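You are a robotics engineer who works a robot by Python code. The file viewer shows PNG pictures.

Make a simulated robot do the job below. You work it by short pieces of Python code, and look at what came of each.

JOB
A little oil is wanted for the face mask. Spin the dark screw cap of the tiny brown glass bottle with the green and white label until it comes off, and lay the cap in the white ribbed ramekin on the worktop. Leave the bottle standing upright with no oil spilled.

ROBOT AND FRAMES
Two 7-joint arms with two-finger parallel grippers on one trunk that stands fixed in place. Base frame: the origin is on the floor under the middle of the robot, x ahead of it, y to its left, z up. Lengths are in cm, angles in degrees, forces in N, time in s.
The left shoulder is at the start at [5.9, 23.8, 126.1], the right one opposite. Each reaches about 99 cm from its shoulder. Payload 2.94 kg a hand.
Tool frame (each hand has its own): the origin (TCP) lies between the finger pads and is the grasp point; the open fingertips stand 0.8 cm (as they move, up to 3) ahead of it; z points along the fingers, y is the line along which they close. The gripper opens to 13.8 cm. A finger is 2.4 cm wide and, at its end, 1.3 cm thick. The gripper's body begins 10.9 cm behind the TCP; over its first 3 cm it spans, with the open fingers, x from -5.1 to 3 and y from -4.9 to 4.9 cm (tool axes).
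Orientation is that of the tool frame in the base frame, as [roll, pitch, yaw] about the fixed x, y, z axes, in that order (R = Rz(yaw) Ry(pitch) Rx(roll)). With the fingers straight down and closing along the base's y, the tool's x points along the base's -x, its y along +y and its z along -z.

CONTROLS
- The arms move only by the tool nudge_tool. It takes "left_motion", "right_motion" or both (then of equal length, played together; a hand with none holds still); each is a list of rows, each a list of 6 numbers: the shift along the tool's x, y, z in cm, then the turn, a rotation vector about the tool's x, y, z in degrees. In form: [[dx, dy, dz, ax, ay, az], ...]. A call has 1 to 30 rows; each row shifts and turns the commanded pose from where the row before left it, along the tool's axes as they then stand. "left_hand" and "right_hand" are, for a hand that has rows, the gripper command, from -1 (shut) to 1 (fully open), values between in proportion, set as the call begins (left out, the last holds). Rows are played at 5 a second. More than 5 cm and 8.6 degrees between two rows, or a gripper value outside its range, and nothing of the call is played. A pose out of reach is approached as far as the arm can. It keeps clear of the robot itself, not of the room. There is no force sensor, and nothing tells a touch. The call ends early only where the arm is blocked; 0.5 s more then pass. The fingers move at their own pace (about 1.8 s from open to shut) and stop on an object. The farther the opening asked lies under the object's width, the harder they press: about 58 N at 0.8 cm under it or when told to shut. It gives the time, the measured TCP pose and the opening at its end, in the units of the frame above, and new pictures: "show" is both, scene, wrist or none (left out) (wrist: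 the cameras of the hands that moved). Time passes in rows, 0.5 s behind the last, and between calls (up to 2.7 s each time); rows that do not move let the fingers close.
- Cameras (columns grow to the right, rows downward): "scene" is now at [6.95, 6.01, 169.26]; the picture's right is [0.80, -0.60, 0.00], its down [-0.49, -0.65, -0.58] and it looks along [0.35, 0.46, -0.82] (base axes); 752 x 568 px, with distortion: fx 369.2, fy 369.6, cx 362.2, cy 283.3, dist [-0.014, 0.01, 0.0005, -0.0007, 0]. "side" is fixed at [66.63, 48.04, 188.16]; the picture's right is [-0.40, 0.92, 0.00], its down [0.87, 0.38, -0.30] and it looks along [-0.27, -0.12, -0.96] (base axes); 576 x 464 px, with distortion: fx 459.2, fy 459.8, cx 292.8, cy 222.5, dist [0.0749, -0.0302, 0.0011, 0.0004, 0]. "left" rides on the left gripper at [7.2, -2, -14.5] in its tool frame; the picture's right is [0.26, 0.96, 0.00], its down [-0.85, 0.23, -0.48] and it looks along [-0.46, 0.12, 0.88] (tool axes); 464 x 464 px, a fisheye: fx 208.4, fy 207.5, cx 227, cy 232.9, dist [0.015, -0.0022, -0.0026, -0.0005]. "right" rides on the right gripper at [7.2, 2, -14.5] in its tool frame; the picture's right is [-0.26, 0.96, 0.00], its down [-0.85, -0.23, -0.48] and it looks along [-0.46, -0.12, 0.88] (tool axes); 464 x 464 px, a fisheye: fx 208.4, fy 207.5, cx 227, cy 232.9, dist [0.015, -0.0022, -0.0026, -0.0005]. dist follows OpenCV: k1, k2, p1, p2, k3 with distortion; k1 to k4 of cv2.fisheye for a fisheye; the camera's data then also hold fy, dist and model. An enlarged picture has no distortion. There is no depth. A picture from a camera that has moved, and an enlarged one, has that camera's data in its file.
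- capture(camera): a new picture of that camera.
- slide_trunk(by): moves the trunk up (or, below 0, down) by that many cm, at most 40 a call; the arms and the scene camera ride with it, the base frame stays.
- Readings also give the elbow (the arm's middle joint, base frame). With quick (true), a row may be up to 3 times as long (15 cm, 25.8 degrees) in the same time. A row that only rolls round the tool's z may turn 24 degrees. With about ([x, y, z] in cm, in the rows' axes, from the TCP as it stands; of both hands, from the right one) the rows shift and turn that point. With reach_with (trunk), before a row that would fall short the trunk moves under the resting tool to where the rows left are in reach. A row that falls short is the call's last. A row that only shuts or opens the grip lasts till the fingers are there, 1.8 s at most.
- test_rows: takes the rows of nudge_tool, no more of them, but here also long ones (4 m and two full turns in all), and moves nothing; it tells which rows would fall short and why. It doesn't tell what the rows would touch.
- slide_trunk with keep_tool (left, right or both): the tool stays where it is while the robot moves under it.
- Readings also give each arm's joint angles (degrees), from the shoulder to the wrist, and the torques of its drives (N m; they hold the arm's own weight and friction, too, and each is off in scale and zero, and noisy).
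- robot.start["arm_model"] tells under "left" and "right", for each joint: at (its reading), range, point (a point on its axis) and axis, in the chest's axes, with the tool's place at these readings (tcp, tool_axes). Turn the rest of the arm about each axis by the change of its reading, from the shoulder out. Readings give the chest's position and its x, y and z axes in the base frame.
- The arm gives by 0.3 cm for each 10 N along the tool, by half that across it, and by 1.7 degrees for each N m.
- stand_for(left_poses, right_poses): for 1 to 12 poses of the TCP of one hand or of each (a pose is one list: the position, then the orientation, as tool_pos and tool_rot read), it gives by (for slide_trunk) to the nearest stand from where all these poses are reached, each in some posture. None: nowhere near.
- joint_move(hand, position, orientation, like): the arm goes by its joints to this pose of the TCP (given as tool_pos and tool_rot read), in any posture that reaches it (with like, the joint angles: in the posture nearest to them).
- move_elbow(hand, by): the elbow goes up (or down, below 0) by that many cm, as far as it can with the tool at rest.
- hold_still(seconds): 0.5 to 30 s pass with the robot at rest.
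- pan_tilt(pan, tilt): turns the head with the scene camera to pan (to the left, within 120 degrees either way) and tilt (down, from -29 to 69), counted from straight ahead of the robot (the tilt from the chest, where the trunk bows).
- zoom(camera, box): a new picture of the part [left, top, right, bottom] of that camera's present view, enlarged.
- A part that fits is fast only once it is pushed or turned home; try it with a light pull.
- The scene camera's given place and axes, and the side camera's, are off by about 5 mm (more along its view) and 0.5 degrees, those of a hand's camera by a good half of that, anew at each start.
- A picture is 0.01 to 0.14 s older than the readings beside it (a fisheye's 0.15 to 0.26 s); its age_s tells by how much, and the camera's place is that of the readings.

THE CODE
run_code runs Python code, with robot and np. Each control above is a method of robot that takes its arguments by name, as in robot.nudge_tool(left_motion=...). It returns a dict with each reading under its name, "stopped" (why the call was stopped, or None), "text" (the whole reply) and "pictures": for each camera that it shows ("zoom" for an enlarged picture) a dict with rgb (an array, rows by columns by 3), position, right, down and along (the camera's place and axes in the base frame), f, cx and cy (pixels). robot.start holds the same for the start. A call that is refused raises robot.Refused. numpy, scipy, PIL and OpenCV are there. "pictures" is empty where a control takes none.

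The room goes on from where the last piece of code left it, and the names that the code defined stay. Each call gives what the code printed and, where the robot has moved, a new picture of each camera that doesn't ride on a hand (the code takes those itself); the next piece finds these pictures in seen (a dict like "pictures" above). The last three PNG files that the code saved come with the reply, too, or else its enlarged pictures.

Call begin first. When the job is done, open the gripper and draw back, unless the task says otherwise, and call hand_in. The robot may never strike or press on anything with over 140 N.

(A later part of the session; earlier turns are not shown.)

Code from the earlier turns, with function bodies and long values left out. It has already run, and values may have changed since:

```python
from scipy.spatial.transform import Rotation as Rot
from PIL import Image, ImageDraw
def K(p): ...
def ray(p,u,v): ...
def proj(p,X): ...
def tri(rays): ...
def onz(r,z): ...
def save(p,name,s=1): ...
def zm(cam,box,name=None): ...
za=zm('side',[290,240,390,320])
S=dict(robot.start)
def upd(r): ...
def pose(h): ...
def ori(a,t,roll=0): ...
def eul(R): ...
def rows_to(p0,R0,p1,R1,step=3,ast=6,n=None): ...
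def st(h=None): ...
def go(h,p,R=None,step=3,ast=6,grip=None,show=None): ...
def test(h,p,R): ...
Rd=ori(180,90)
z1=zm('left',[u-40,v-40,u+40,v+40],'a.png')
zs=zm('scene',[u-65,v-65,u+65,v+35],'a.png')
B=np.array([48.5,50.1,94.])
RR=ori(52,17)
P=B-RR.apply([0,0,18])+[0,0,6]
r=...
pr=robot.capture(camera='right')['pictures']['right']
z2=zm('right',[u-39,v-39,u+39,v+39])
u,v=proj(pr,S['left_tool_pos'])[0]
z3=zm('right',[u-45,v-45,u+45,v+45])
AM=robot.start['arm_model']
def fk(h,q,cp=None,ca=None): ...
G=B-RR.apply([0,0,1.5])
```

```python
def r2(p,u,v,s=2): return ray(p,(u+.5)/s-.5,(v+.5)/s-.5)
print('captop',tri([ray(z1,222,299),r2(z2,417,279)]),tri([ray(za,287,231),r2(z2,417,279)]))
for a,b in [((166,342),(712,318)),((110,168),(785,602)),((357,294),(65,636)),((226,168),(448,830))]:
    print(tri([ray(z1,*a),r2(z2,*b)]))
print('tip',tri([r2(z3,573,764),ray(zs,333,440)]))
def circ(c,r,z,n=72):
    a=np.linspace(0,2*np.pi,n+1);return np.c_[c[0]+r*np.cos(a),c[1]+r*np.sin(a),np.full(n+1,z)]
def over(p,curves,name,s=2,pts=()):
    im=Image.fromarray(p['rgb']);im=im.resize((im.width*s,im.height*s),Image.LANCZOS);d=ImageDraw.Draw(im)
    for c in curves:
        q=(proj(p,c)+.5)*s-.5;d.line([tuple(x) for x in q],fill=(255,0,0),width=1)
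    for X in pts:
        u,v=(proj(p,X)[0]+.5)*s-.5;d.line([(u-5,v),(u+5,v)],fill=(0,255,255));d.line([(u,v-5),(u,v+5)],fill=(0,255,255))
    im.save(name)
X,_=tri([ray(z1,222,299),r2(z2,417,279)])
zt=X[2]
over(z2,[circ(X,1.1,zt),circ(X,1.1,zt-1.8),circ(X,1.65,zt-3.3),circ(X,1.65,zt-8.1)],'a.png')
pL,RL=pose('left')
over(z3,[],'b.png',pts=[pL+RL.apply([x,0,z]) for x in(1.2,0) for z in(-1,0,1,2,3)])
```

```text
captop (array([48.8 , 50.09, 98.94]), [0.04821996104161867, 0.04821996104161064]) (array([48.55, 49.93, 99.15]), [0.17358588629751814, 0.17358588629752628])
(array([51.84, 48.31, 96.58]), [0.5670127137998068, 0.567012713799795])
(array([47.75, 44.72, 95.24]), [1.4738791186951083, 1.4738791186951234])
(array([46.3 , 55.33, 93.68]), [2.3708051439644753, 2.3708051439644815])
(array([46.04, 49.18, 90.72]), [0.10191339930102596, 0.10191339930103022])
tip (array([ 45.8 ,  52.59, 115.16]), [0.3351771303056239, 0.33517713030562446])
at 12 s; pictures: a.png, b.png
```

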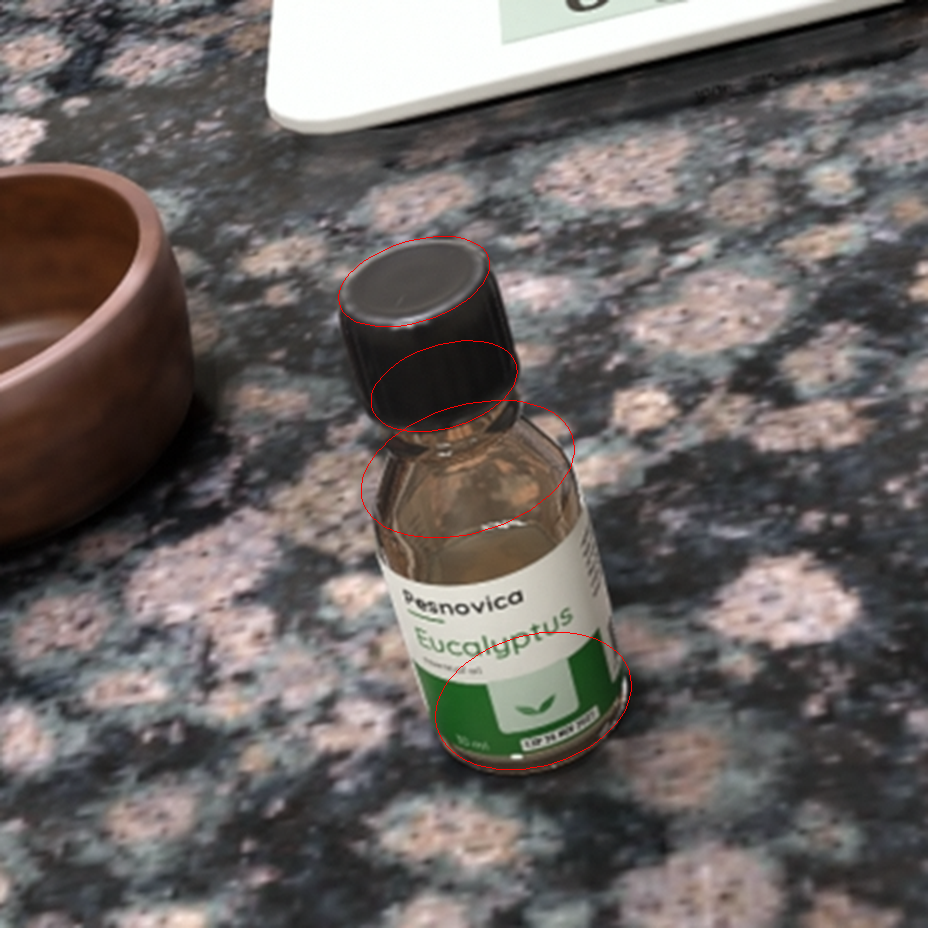

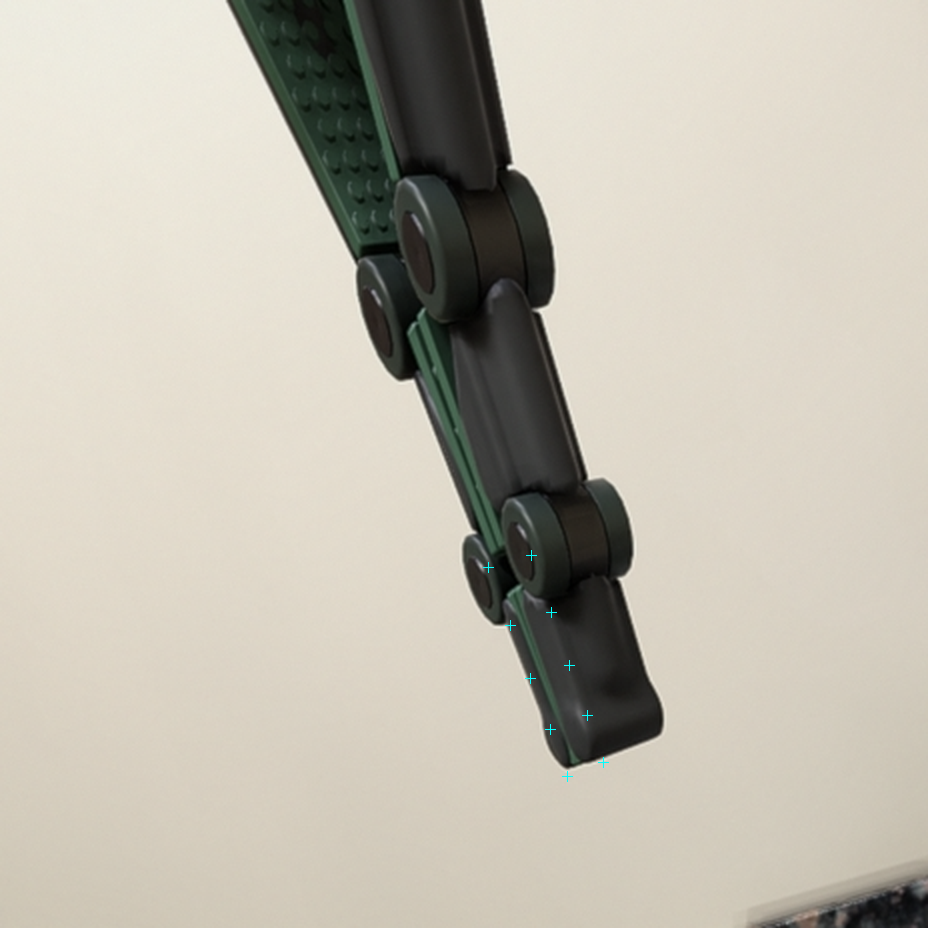

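```python
r=upd(robot.slide_trunk(by=-10,keep_tool='both'));print(r['text'])
from scipy.optimize import least_squares
def ik(h,p,R,q0,w=0.002):
    rg=np.array(AM[h]['range'])
    q0=np.clip(q0,rg[:,0]+1,rg[:,1]-1)
    def f(q):
        pts,Rq=fk(h,q);return np.r_[pts[-1]-p,20*(Rq.inv()*R).as_rotvec(),w*(q-q0)]
    s=least_squares(f,q0,bounds=(rg[:,0],rg[:,1]));return s.x,np.linalg.norm(s.fun[:6])
B=np.array([48.75,50.05,93.2]);G=B-RR.apply([0,0,1.3])
rng=np.random.default_rng(0);rg=np.array(AM['right']['range'])
for i in range(25):
    q,e=ik('right',G,RR,rng.uniform(rg[:,0],rg[:,1]))
    if e<.1: print(q.round(0),'margin',np.min(np.minimum(q-rg[:,0],rg[:,1]-q)).round(0),'elb',fk('right',q)[0][3])
```

```text
time_s: 13.4
left_tool_pos: [47.05, 52.1, 118.27]
left_tool_rot: [180.0, -0.2, -180.0]
left_width: 0.0
left_joint angles: [134.9, 15.2, 104.7, 102.8, 52.7, 88.9, 92.2]
left_joint torques: [18.73, 0.96, -7.8, -6.13, 1.21, 0.07, -0.04]
left_elbow: [36.57, 17.76, 142.55]
right_tool_pos: [37.88, 36.51, 105.18]
right_tool_rot: [180.0, -73.1, 52.2]
right_width: 13.8
right_joint angles: [122.3, 4.6, -84.6, 110.8, -155.5, 69.9, 109.8]
right_joint torques: [19.13, 10.83, 11.89, -3.47, -1.12, 0.5, -0.14]
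right_elbow: [38.78, -7.11, 131.98]
right hand out of reach, approached as far as the arm can: row 1
trunk travel left (down, up): [-33.6, 39.8]
chest position: [3.42, 0.07, 116.71]
chest axes: [[0.9956, -0.0001, -0.0933], [0.0, 1.0, -0.0005], [0.0933, 0.0005, 0.9956]]
head pan, tilt: [53.0, 54.7]
[ 135.  -23. -133.   74.    9.  -42.  -12.] margin 0.0 elb [ 28.61   6.26 127.27]
[  53.  -23.  -68.   68.  -19.  -45. -122.] margin 0.0 elb [26.91 -3.91 92.82]
[ 112.  -14.  -95.   70. -164.   47.  108.] margin 0.0 elb [ 36.01   0.63 120.6 ]
[ 112.  -14.  -95.   70. -164.   47.  108.] margin 0.0 elb [ 36.04   0.6  120.55]
[ 112.  -14.  -95.   70. -164.   47.  108.] margin 0.0 elb [ 35.99   0.65 120.63]
[ 135.  -23. -133.   74.    9.  -42.  -12.] margin 0.0 elb [ 28.61   6.26 127.28]
[  53.  -23.  -68.   68.  -19.  -45. -122.] margin 0.0 elb [26.91 -3.91 92.83]
[ 135.  -23. -133.   74.    9.  -42.  -12.] margin 0.0 elb [ 28.61   6.26 127.28]
[ 112.  -14.  -95.   70. -164.   47.  108.] margin 0.0 elb [ 36.02   0.63 120.59]
[ 112.  -14.  -95.   70. -164.   47.  107.] margin 0.0 elb [ 36.07   0.57 120.5 ]
[  58.  -20.  -72.   69.  -17.  -47. -116.] margin 3.0 elb [29.32 -4.6  94.35]
[ 126.  -19. -106.   68. -158.   44.  126.] margin 4.0 elb [ 31.45   4.47 125.45]
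at 13 s; pictures: scene, side
```

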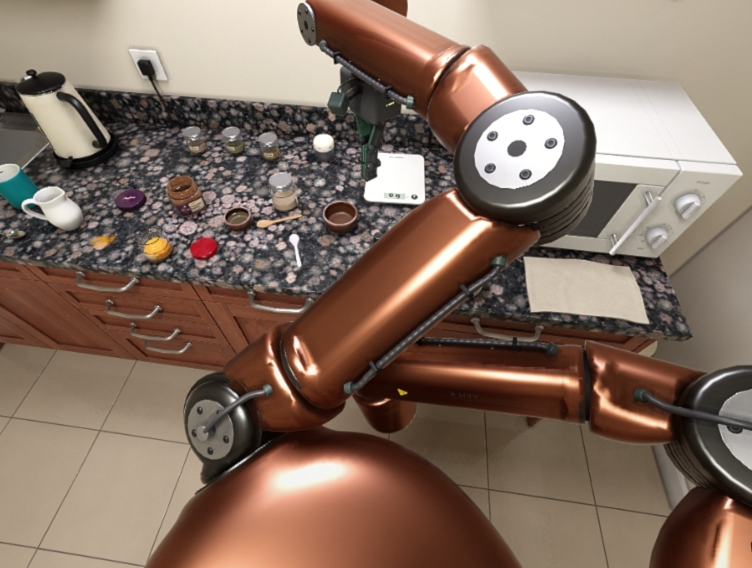

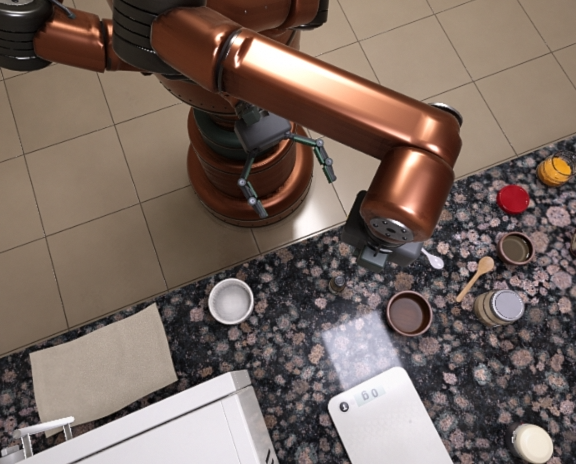

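```python
rg=np.array(AM['left']['range'])
for P in ([48.8,50.1,100.3],[60,32,96.5]):
  print(P);res=[]
  for i in range(40):
    q,e=ik('left',np.array(P),Rd,rng.uniform(rg[:,0],rg[:,1]),w=0.0003)
    if e<.1: res.append((q,fk('left',q)[0][3]))
  for q,el in sorted(res,key=lambda x:x[1][1]): print(q.round(0),'margin',np.min(np.minimum(q-rg[:,0],rg[:,1]-q)[:6]).round(0),'elb',el)
```

```text
[48.8, 50.1, 100.3]
[110.   3. 105. 116.  80.  91.  83.] margin 24.0 elb [ 43.57  14.6  125.03]
[109.   3. 104. 116.  80.  92.  83.] margin 23.0 elb [ 43.65  14.61 124.5 ]
[107.   2. 103. 117.  81.  93.  82.] margin 22.0 elb [ 43.79  14.64 123.57]
[115.   5. 111. 116.  77.  84.  84.] margin 28.0 elb [ 42.8   14.83 128.81]
[120.   7. 116. 116.  73.  79.  85.] margin 28.0 elb [ 41.94  15.39 131.97]
[ 87.   1.  83. 117.  92. 115.  81.] margin 0.0 elb [ 44.07  17.61 111.47]
[ 87.   1.  83. 117.  92. 115.  81.] margin 0.0 elb [ 44.07  17.61 111.47]
[  91.    2.   85.   94.  -82. -111.  -76.] margin 4.0 elb [ 44.49  17.81 113.94]
[130.  14. 125. 115.  65.  66.  90.] margin 22.0 elb [ 39.36  17.88 138.56]
[  87.    3.   80.   94.  -79. -115.  -76.] margin 0.0 elb [ 44.33  18.65 111.95]
[ 137.   24.  147.   96. -137.  -56.  -58.] margin 0.0 elb [ 36.66  22.28 143.26]
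[141.  27. 137. 113.  48.  51. 102.] margin 10.0 elb [ 34.33  24.21 145.97]
[150.  44. 147. 108.  21.  42. 123.] margin 0.0 elb [ 28.42  33.07 149.59]
[150.  44. 147. 108.  21.  42. 123.] margin 0.0 elb [ 28.42  33.07 149.59]
[-22. 147. -12.  94. -27.  54. 164.] margin 0.0 elb [ 18.84  46.63 143.85]
[-22. 147. -12.  94. -27.  54. 164.] margin 0.0 elb [ 18.84  46.63 143.85]
[-22. 145.  -9.  94. -30.  56. 166.] margin 2.0 elb [ 18.43  47.59 143.26]
[-20. 142.   7. 108. 136. -56.  13.] margin 5.0 elb [ 17.57  48.13 143.24]
[-22. 142.  -6.  93. -35.  58. 169.] margin 5.0 elb [ 17.8   49.16 142.17]
[-23. 139.  -3.  92. -39.  60. 172.] margin 8.0 elb [ 17.37  50.29 141.27]
[-23. 139.  -3.  92. -39.  60. 172.] margin 8.0 elb [ 17.37  50.29 141.27]
[ 146.   98. -147.  115.  109.  -73.   28.] margin 0.0 elb [ 14.87  57.28 135.15]
[ 122.  100. -124.   94.  -70.   79. -172.] margin 23.0 elb [ 15.57  58.53 131.75]
[101. 103. -95. 116. 106. -82.  31.] margin 28.0 elb [ 14.37  59.38 130.01]
[ 85. 103. -77. 116. 105. -84.  31.] margin 28.0 elb [ 14.35  59.74 128.86]
[ 81. 103. -73. 116. 105. -84.  31.] margin 28.0 elb [ 14.35  59.82 128.57]
[ 71. 103. -62. 116. 105. -86.  32.] margin 28.0 elb [ 14.37  60.04 127.73]
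[  32.   78.   -1.   92. -100.  115. -168.] margin 0.0 elb [ 18.67  60.05 111.88]
[  29.   78.    0.  114.   90. -115.   35.] margin 0.0 elb [ 17.63  60.31 111.4 ]
[  29.   78.    0.  114.   90. -115.   35.] margin 0.0 elb [ 17.63  60.31 111.4 ]
[  29.   79.   -0.  114.   91. -114.   35.] margin 1.0 elb [ 17.45  60.43 111.89]
[60, 32, 96.5]
[ 92. -19.  86. 108.  97. 109. 111.] margin 4.0 elb [ 39.15   4.95 111.14]
[ 125.   -7.  136.   85. -109.  -75.  -45.] margin 11.0 elb [ 38.67   5.67 129.93]
[ 126.   -6.  139.   85. -112.  -73.  -44.] margin 8.0 elb [ 38.52   6.18 131.18]
[ 86. -18.  78. 108. 101. 115. 112.] margin 0.0 elb [ 39.16   6.38 108.15]
[  86.  -17.   72.   86.  -69. -115.  -44.] margin 0.0 elb [ 39.77   7.2  108.62]
[  86.  -17.   72.   86.  -69. -115.  -44.] margin 0.0 elb [ 39.77   7.2  108.62]
[ 130.   -2.  147.   86. -119.  -67.  -41.] margin 0.0 elb [ 38.13   7.66 134.03]
[135.   4. 147. 106.  62.  59. 120.] margin 0.0 elb [ 36.85  10.09 138.57]
[136.   4. 147. 106.  62.  59. 120.] margin 0.0 elb [ 36.82  10.22 138.7 ]
[ 129.   63. -147.   88.  -44.   56. -165.] margin 0.0 elb [ 32.17  44.08 139.46]
[ 129.   63. -147.   88.  -44.   56. -165.] margin 0.0 elb [ 32.17  44.08 139.46]
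[ 125.   66. -140.   87.  -50.   60. -162.] margin 7.0 elb [ 32.03  45.68 137.89]
[-66. 147.  68.  97. 114. -70.  43.] margin 0.0 elb [ 29.38  47.32 132.85]
[ 105.   73. -106.   86.  -68.   74. -153.] margin 41.0 elb [ 31.78  50.54 130.49]
[  56.   57.  -28.  107.   80. -115.   51.] margin 0.0 elb [ 32.76  50.65 108.1 ]
[  56.   57.  -28.  107.   80. -115.   51.] margin 0.0 elb [ 32.76  50.65 108.1 ]
[ 103.   73. -103.   86.  -70.   76. -152.] margin 39.0 elb [ 31.79  50.88 129.66]
[  98.   74.  -96.   86.  -73.   79. -151.] margin 36.0 elb [ 31.81  51.43 128.17]
[  63.   62.  -36.   85. -101.  107. -150.] margin 8.0 elb [ 33.01  51.62 112.55]
[  96.   74.  -91.   86.  -75.   80. -151.] margin 35.0 elb [ 31.84  51.73 127.19]
[  95.   74.  -90.   86.  -75.   81. -151.] margin 34.0 elb [ 31.85  51.82 126.86]
[  71.   68.  -52.   85.  -92.   98. -149.] margin 17.0 elb [ 32.46  52.61 117.49]
[ 92.  75. -82. 108. 101. -82.  51.] margin 33.0 elb [ 30.97  52.7  126.36]
[ 89.  75. -78. 108.  99. -84.  52.] margin 31.0 elb [ 31.02  52.96 125.23]
at 13 s; pictures: none, as the robot has not moved
```

```python
P=np.array([44,56,118.])
for q0 in ([101,103,-95,116,106,-82,31],[105,100,-100,94,-70,79,-160]):
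    q,e=ik('left',P,Rd,np.array(q0,float),w=0.0005);print(q,e,fk('left',q)[0][3])
q,e=ik('left',P,Rd,np.array([101,103,-95,116,106,-82,31.]),w=0.0005)
try:
    r=upd(robot.joint_move(hand='left',position=P.tolist(),orientation=eul(Rd),like=q.tolist()));print(r['text'])
except robot.Refused as ex: print('refused',ex)
```

```text
[ 113.89  108.76  -83.47  104.43  113.62 -108.97   22.28] 2.825882029286064e-05 [ 10.55  59.48 131.27]
[  51.26  103.19  -19.46   83.5   -78.69  115.   -172.  ] 1.90201289693144 [ 12.88  60.26 127.71]
refused it found no way there; nothing moved
at 13 s; pictures: scene, side
```

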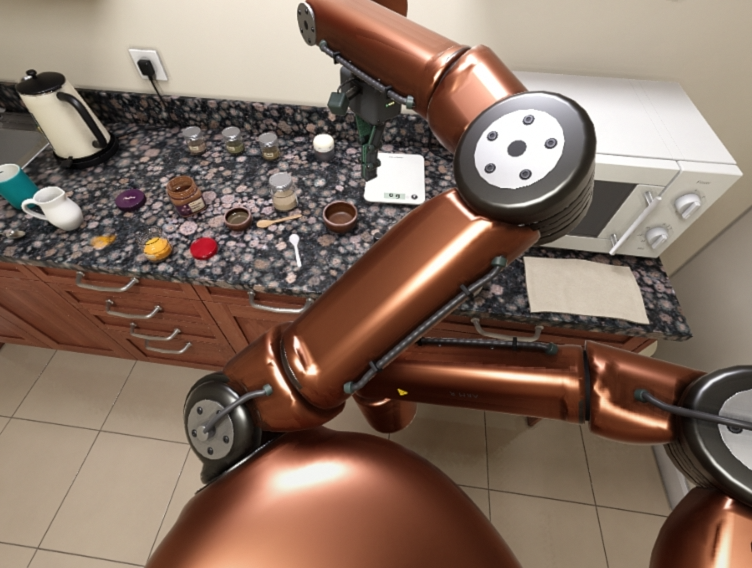

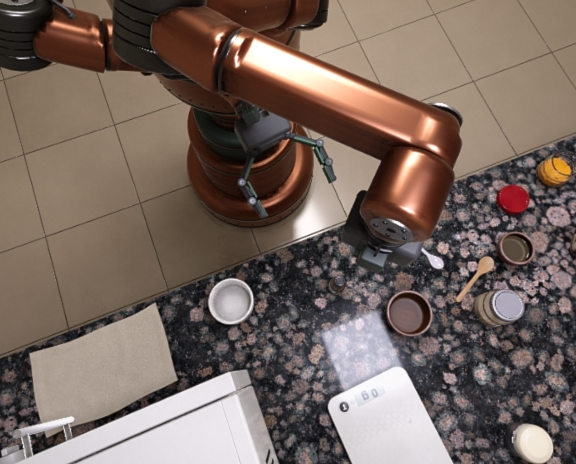

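```python
P=G-RR.apply([0,0,8])
r=test('right',P,RR)
r=go('right',P,RR,step=1.5,grip=0.0);print(r['text'])
pr=robot.capture(camera='right')['pictures']['right'];save(pr,'r.png',1.6)
u,v=proj(pr,[48.7,50.1,95])[0]
z4=zm('right',[u-80,v-60,u+80,v+100])
X=np.array([48.8,50.09,98.94]);zt=X[2]
def bott(X): 
    zt=X[2];return [circ(X,1.12,zt),circ(X,1.12,zt-1.8),circ(X,1.62,zt-3.5),circ(X,1.62,zt-8.15)]
over(z4,bott(X),'a.png')
```

```text
every row is in reach
time_s: 15.8
left_tool_pos: [46.95, 52.1, 118.04]
left_tool_rot: [180.0, -0.2, -180.0]
left_width: 0.0
left_joint angles: [134.8, 15.2, 104.6, 102.8, 52.7, 89.0, 92.2]
left_joint torques: [19.9, 0.55, -7.98, -6.09, 1.04, 0.12, -0.06]
left_elbow: [36.62, 17.98, 142.65]
right_tool_pos: [43.36, 43.04, 95.97]
right_tool_rot: [-180.0, -72.9, 52.2]
right_width: 6.92
right_joint angles: [115.6, -6.5, -93.7, 90.7, -164.3, 59.5, 112.2]
right_joint torques: [21.59, 11.51, 12.48, -3.45, -1.0, 0.5, -0.25]
right_elbow: [38.03, -2.38, 124.5]
right joints allow a turn about the tool's z of: [60.0, -60.0]
trunk travel left (down, up): [-33.6, 39.8]
chest position: [3.33, 0.02, 116.71]
chest axes: [[0.9956, 0.0, -0.0941], [0.0, 1.0, -0.0001], [0.0941, 0.0001, 0.9956]]
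head pan, tilt: [53.0, 54.7]
at 16 s; pictures: scene, side, r.png, a.png
```

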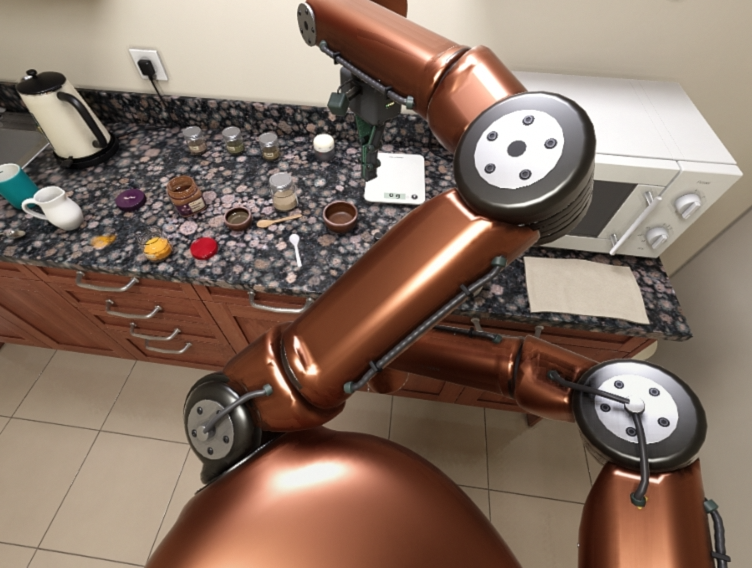

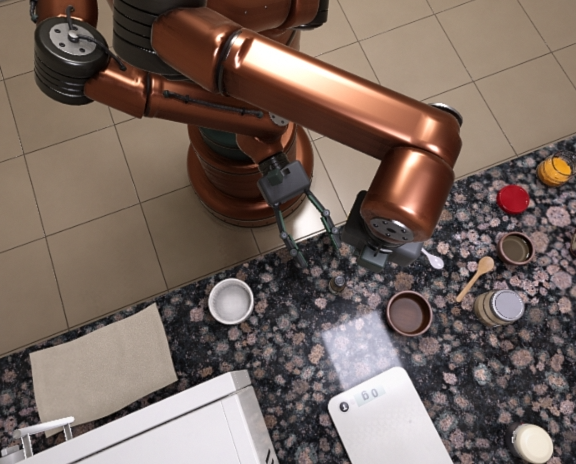

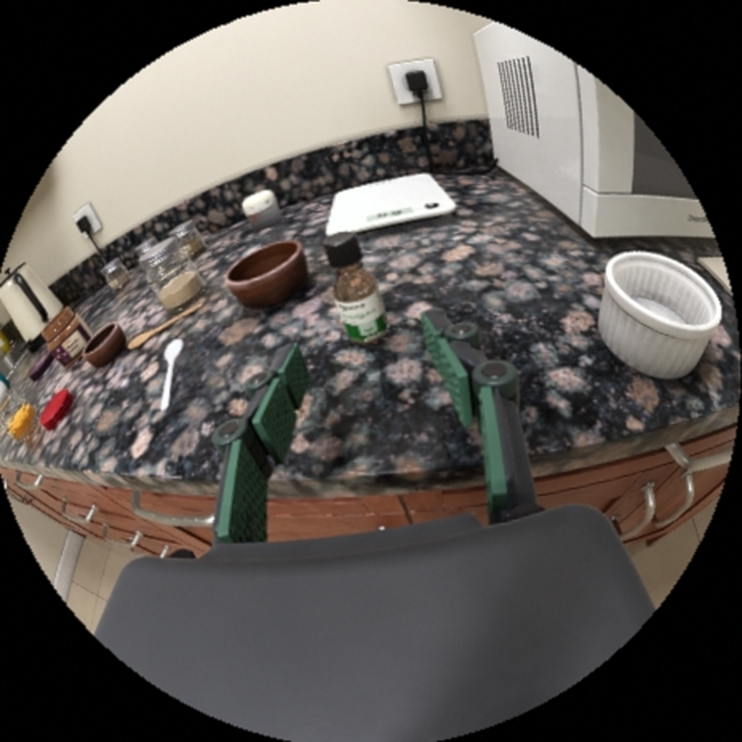

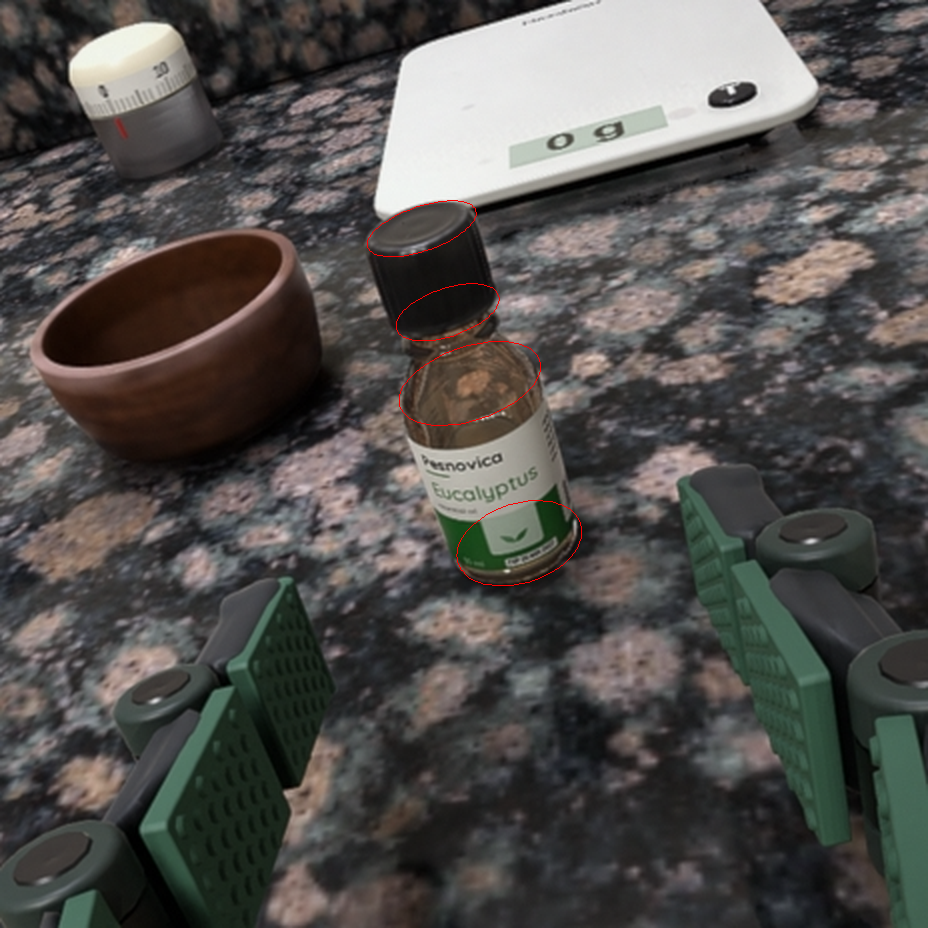

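```python
def intool(h,r,ax,val):
    p,R=pose(h);o=R.inv().apply(r[0]-p);d=R.inv().apply(r[1]);return o+d*(val-o[ax])/d[ax]
for x in(1.1,1.2,1.3): print(intool('right',r2(z4,682,483),0,x),intool('right',r2(z4,294,579),0,x))
G=np.array([48.78,50.1,93.2])-RR.apply([0,0,1.2])
r=go('right',G,RR,step=0.8);print(r['text'])
pr=robot.capture(camera='right')['pictures']['right'];save(pr,'r.png',1.6)
u,v=proj(pr,[48.7,50.1,95])[0]
z5=zm('right',[u-90,v-85,u+90,v+95]);over(z5,bott(X),'a.png')
pl=robot.capture(camera='left')['pictures']['left']
u,v=proj(pl,[48.7,50.1,95])[0]
z6=zm('left',[u-40,v-45,u+40,v+35]);over(z6,bott(X),'b.png')
```

```text
[1.1  3.44 1.77] [ 1.1  -3.29  1.96]
[1.2  3.41 1.49] [ 1.2  -3.2   1.68]
[1.3  3.38 1.22] [ 1.3  -3.11  1.4 ]
time_s: 18.5
left_tool_pos: [46.95, 52.14, 118.04]
left_tool_rot: [180.0, -0.2, -180.0]
left_width: 0.0
left_joint angles: [135.2, 15.3, 104.2, 102.5, 52.3, 89.4, 92.2]
left_joint torques: [19.57, 0.63, -7.99, -6.46, 1.06, 0.23, -0.09]
left_elbow: [36.75, 18.01, 142.04]
right_tool_pos: [47.98, 49.32, 93.64]
right_tool_rot: [179.7, -72.8, 51.8]
right_width: 6.92
right_joint angles: [113.7, -14.6, -95.1, 69.5, -162.7, 47.4, 108.2]
right_joint torques: [21.12, 11.4, 11.09, -4.22, -1.08, 0.41, -0.22]
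right_elbow: [35.95, 0.88, 120.95]
right joints allow a turn about the tool's z of: [70.0, -310.0]
trunk travel left (down, up): [-33.6, 39.8]
chest position: [3.56, 0.03, 116.24]
chest axes: [[0.9953, -0.0001, -0.0968], [0.0, 1.0, -0.0007], [0.0968, 0.0007, 0.9953]]
head pan, tilt: [53.0, 54.7]
at 19 s; pictures: scene, side, r.png, a.png, b.png
```

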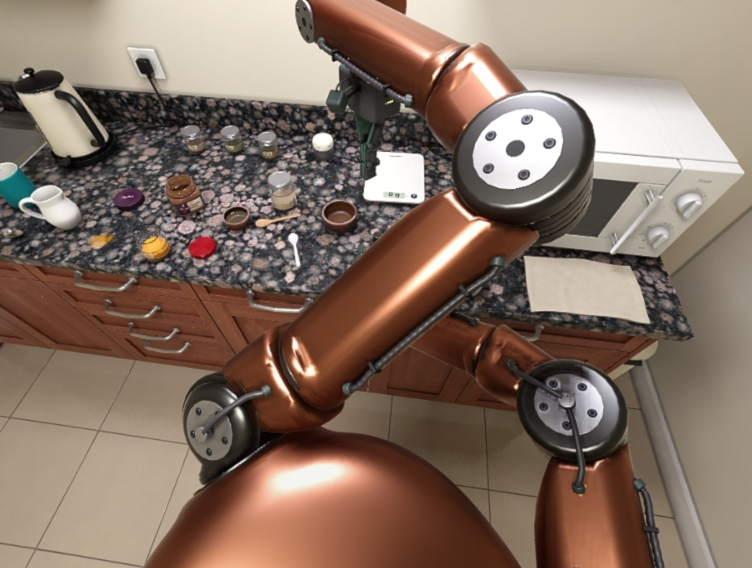

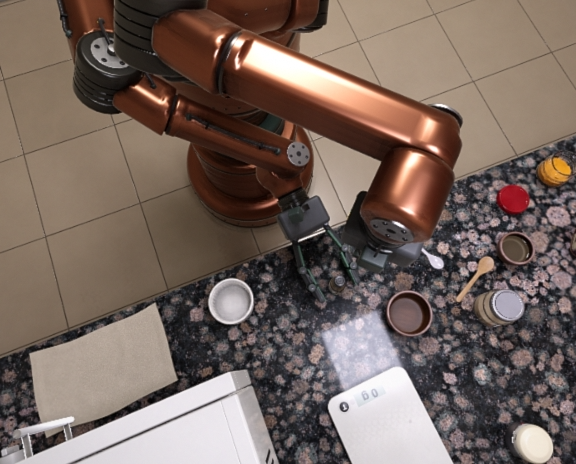

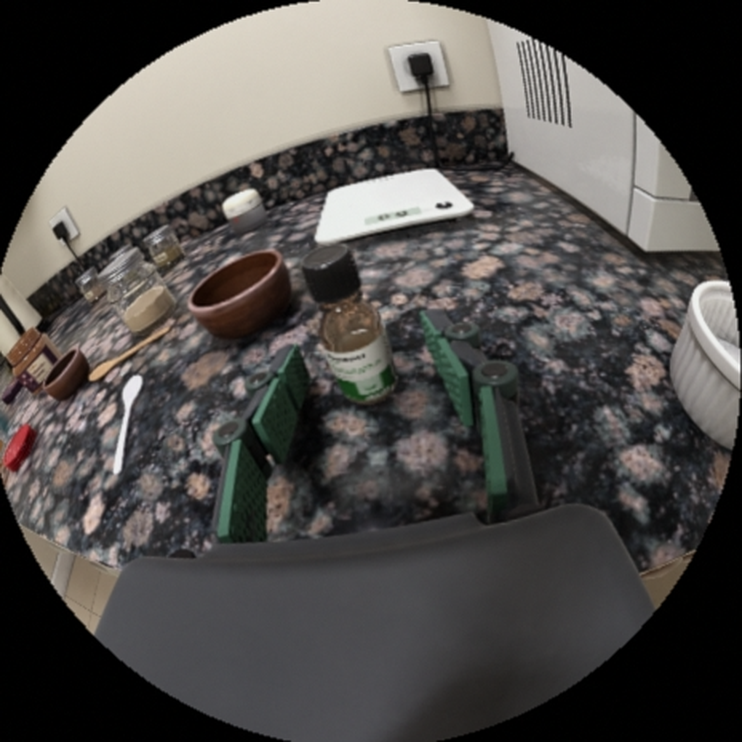

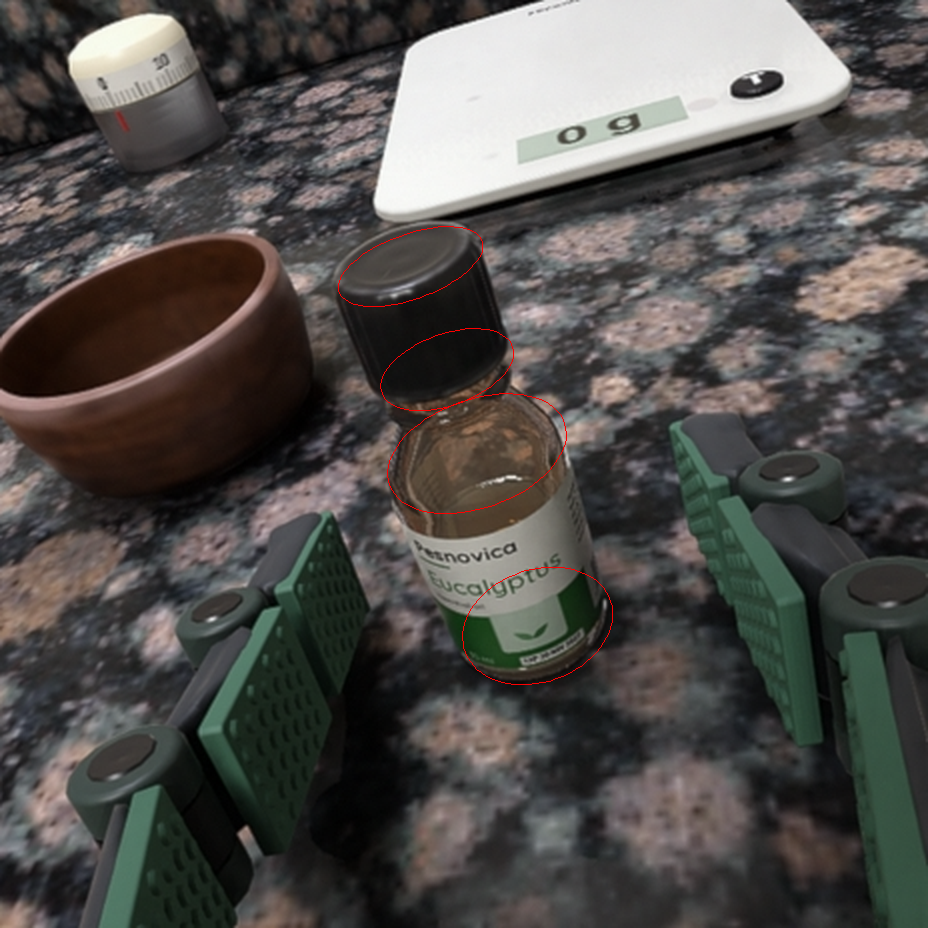

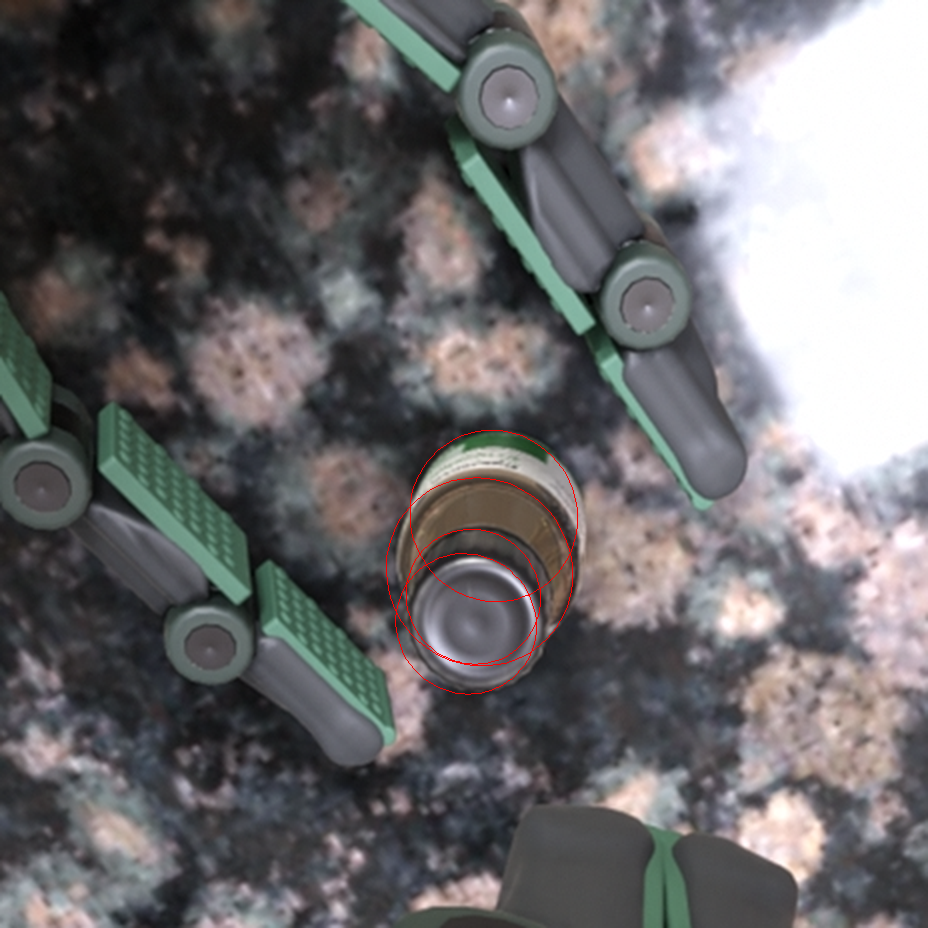

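```python
def gv(w): return float(np.clip(2*w/13.8-1,-1,1))
def grip(h,w,n=1):
    r=upd(robot.nudge_tool(**{h+'_motion':[[0]*6]*n,h+'_hand':gv(w)}));return r
def look_r(name='a.png',c=(48.7,50.1,96),hw=70,ov=None):
    pr=robot.capture(camera='right')['pictures']['right']
    u,v=proj(pr,c)[0];z=zm('right',[u-hw,v-hw,u+hw,v+hw]);over(z,ov or [],name);return z
def look_l(name='b.png',c=(48.7,50.1,96),hw=40,ov=None):
    pr=robot.capture(camera='left')['pictures']['left']
    u,v=proj(pr,c)[0];z=zm('left',[u-hw,v-hw,u+hw,v+hw]);over(z,ov or [],name);return z
grip('right',4.0);st('right')
z7=look_l('b.png',ov=bott(X));z8=look_r('a.png')
```

```text
right [48.02, 49.35, 93.62] [179.7, -72.8, 51.8] w 3.99 q [113.6, -14.6, -95.0, 69.4, -162.6, 47.3, 108.1] elb [35.95, 0.88, 120.95] tq [22.29, 11.98, 11.33, -3.82, -0.96, 0.54, -0.2]
at 20 s; pictures: scene, side, b.png, a.png
```

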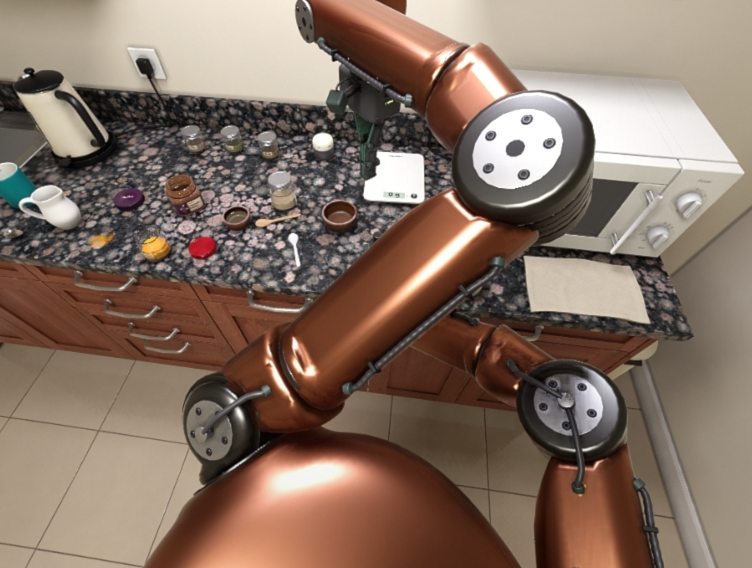

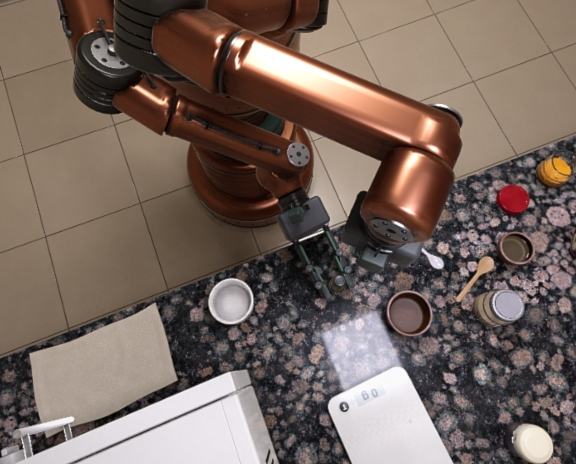

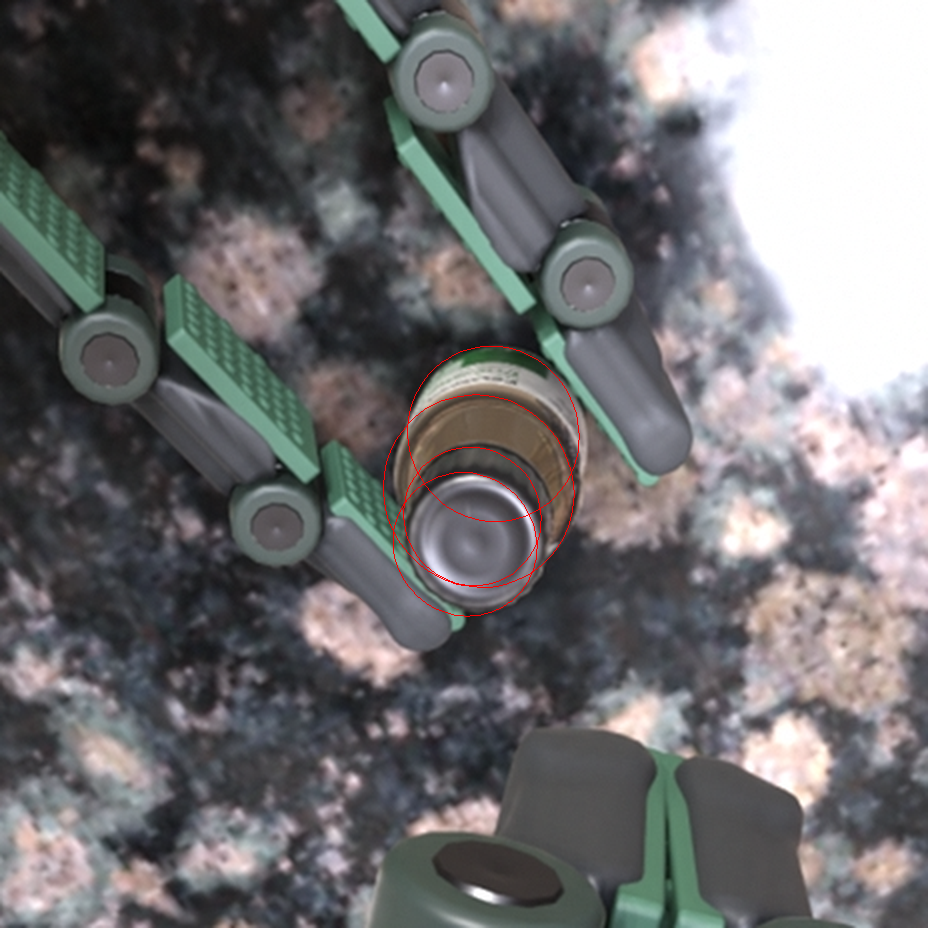

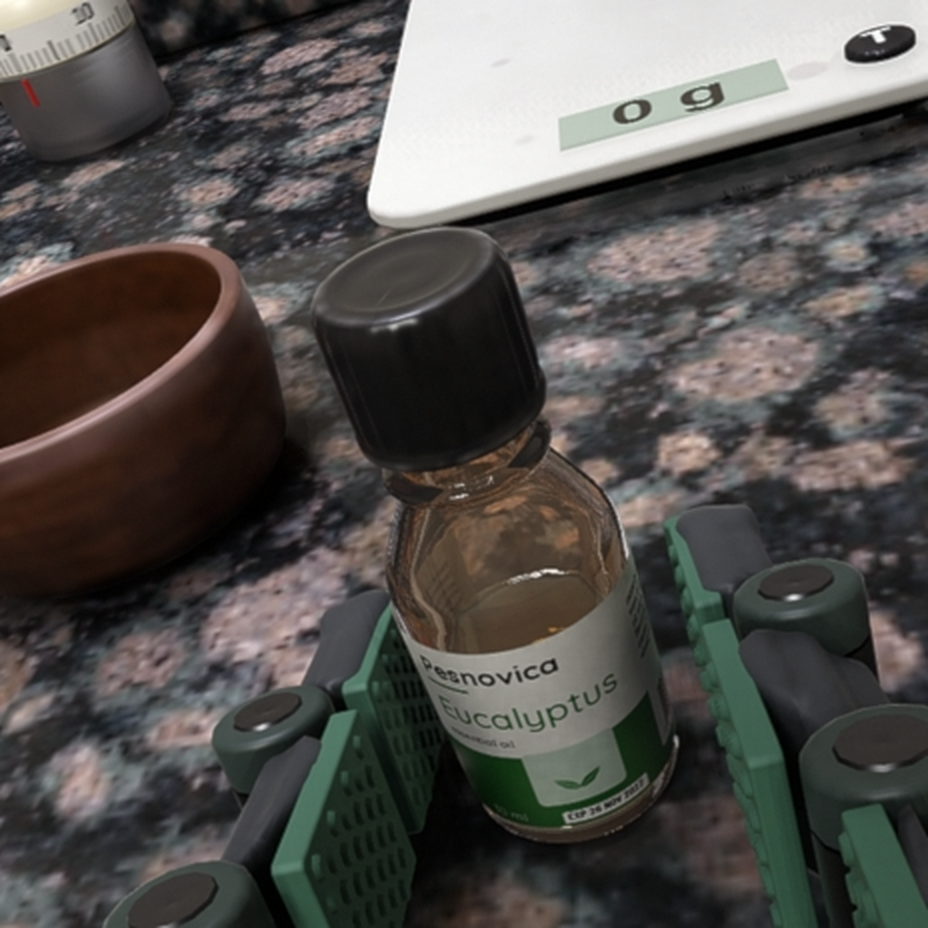

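```python
grip('right',3.2);st('right')
grip('right',0);st('right')
z7=look_l('b.png',ov=bott(X));z8=look_r('a.png')
for a in (180,150,120,90,210,240,270,300,330,0):
    q,e=ik('left',np.array([48.8,50.1,100.3]),ori(a,90),np.array([135,20,125,114,58,60,95.]),w=0.002);print(a,q.round(0),round(e,2))
```

```text
right [48.0, 49.32, 93.69] [179.7, -73.3, 51.7] w 3.2 q [113.5, -14.6, -95.0, 69.7, -163.5, 47.7, 108.6] elb [35.78, 0.72, 120.74] tq [21.26, 11.51, 11.21, -3.76, -1.08, 0.55, -0.16]
right [47.99, 49.31, 93.68] [179.8, -73.4, 51.7] w 3.14 q [113.4, -14.6, -95.0, 69.8, -163.6, 47.8, 108.7] elb [35.78, 0.72, 120.74] tq [20.45, 10.49, 10.36, -3.1, -0.57, 0.37, -0.22]
180 [135.  19. 130. 114.  59.  61.  94.] 0.0
150 [139.  24. 134. 113.  53.  55.  68.] 0.0
120 [144.  31. 139. 112.  42.  49.  46.] 0.0
90 [149.  39. 144. 109.  28.  44.  27.] 0.0
210 [132.  16. 126. 115.  63.  65. 121.] 0.0
240 [129.  13. 124. 115.  66.  69. 149.] 0.0
270 [107.   2. 102. 117.  81.  94. 172.] 0.01
300 [152.  33. 147. 135.  94.  24. 172.] 7.49
330 [170.  56. 147. 137. 110.   5. 172.] 10.25
0 [170.  58. 147. 136. 137.   6. 172.] 12.61
at 22 s; pictures: scene, side, b.png, a.png
```

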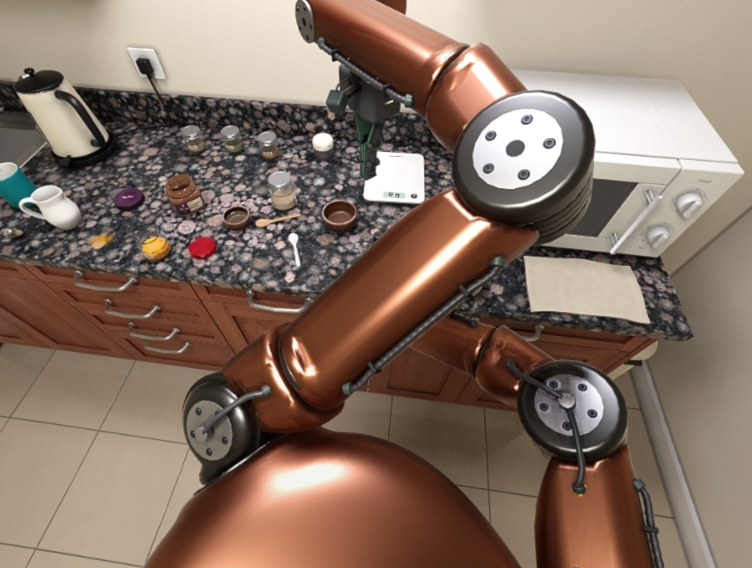

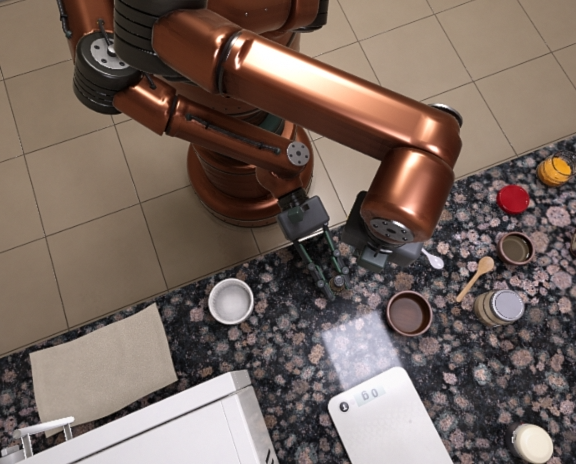

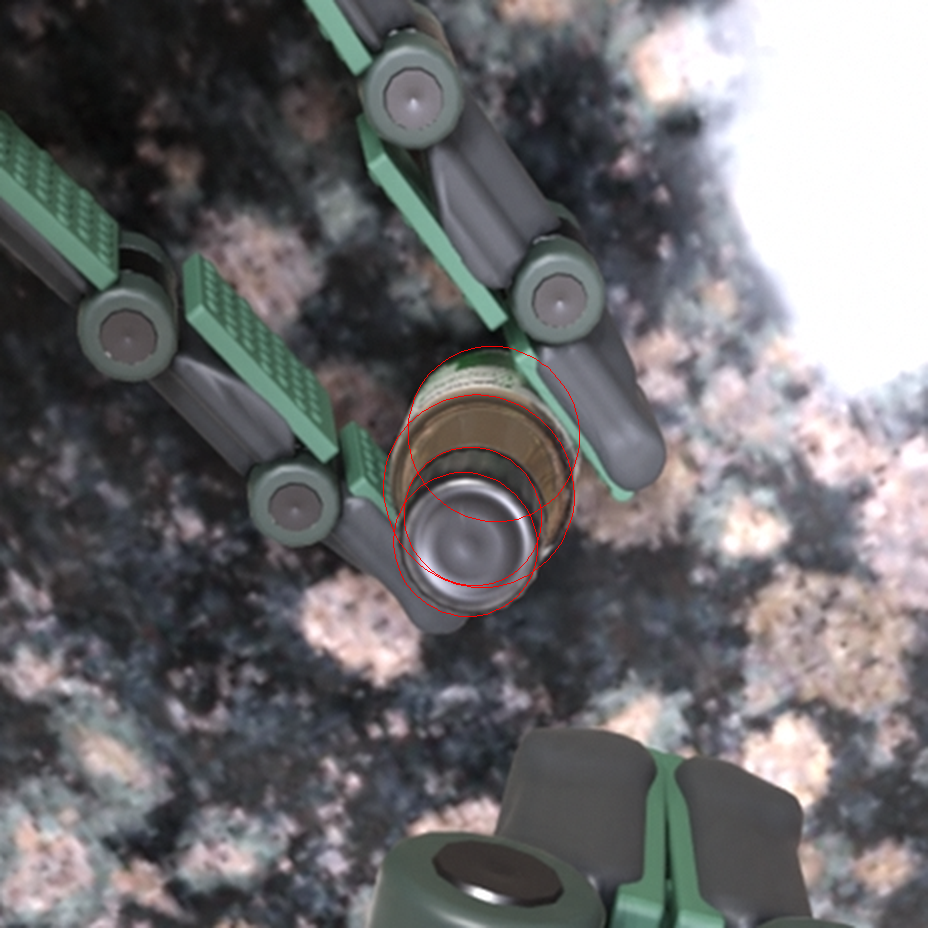

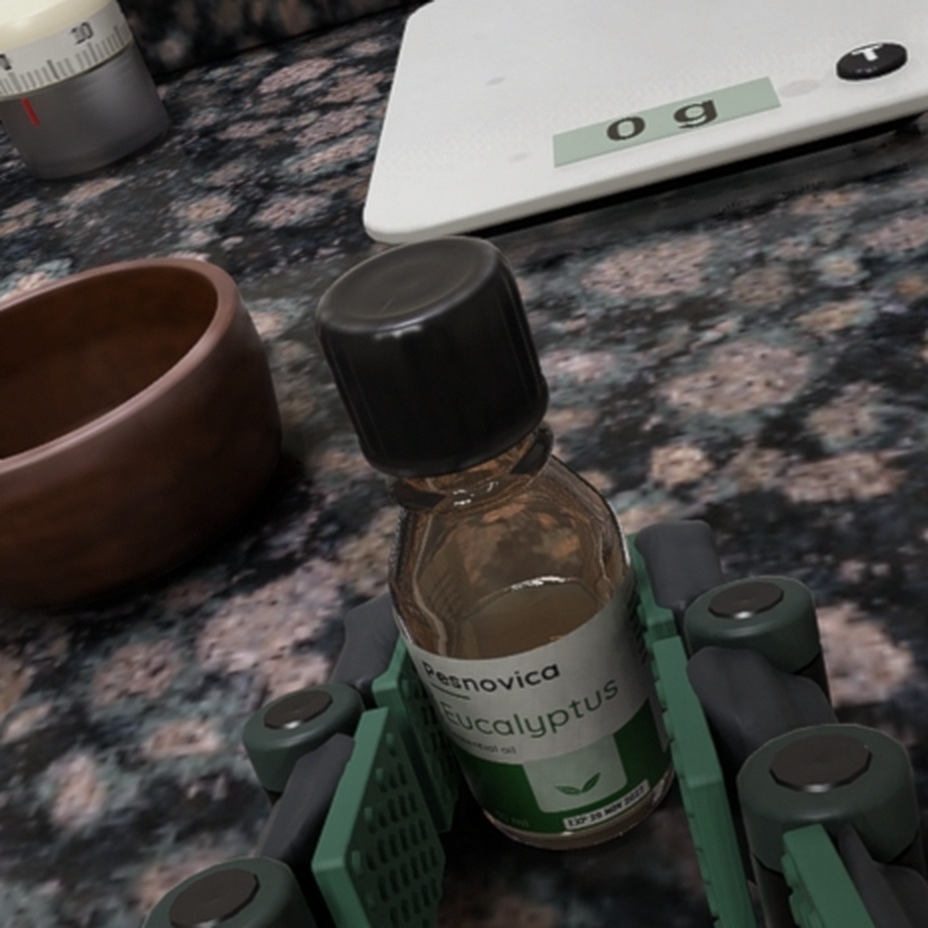

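```python
P=np.array([48.8,50.1,106.])
r=test('left',P,Rd)
r=go('left',P,Rd,step=1.5,grip=gv(4.5));print(r['text'])
z9=look_l('b.png',c=(48.8,50.1,99),hw=60,ov=bott(X));z10=look_r('a.png',c=(48.8,50.1,100),hw=90,ov=bott(X))
```

```text
every row is in reach
time_s: 24.3
left_tool_pos: [48.89, 49.9, 105.95]
left_tool_rot: [179.8, 0.1, -179.9]
left_width: 4.48
left_joint angles: [128.0, 10.1, 114.5, 112.9, 64.2, 78.6, 89.7]
left_joint torques: [21.1, 2.74, -9.01, -5.21, 1.05, 0.19, -0.06]
left_elbow: [39.67, 15.5, 136.84]
right_tool_pos: [47.98, 49.29, 93.68]
right_tool_rot: [179.8, -73.4, 51.7]
right_width: 3.14
right_joint angles: [113.1, -14.8, -95.2, 69.5, -163.9, 47.7, 108.8]
right_joint torques: [20.55, 10.15, 10.3, -3.14, -0.5, 0.28, -0.22]
right_elbow: [35.78, 0.72, 120.74]
left joints allow a turn about the tool's z of: [300.0, -80.0]
trunk travel left (down, up): [-33.6, 39.8]
chest position: [3.47, 0.08, 116.56]
chest axes: [[0.9955, 0.0, -0.0951], [0.0, 1.0, -0.0005], [0.0951, 0.0005, 0.9955]]
head pan, tilt: [53.0, 54.7]
at 24 s; pictures: scene, side, b.png, a.png
```

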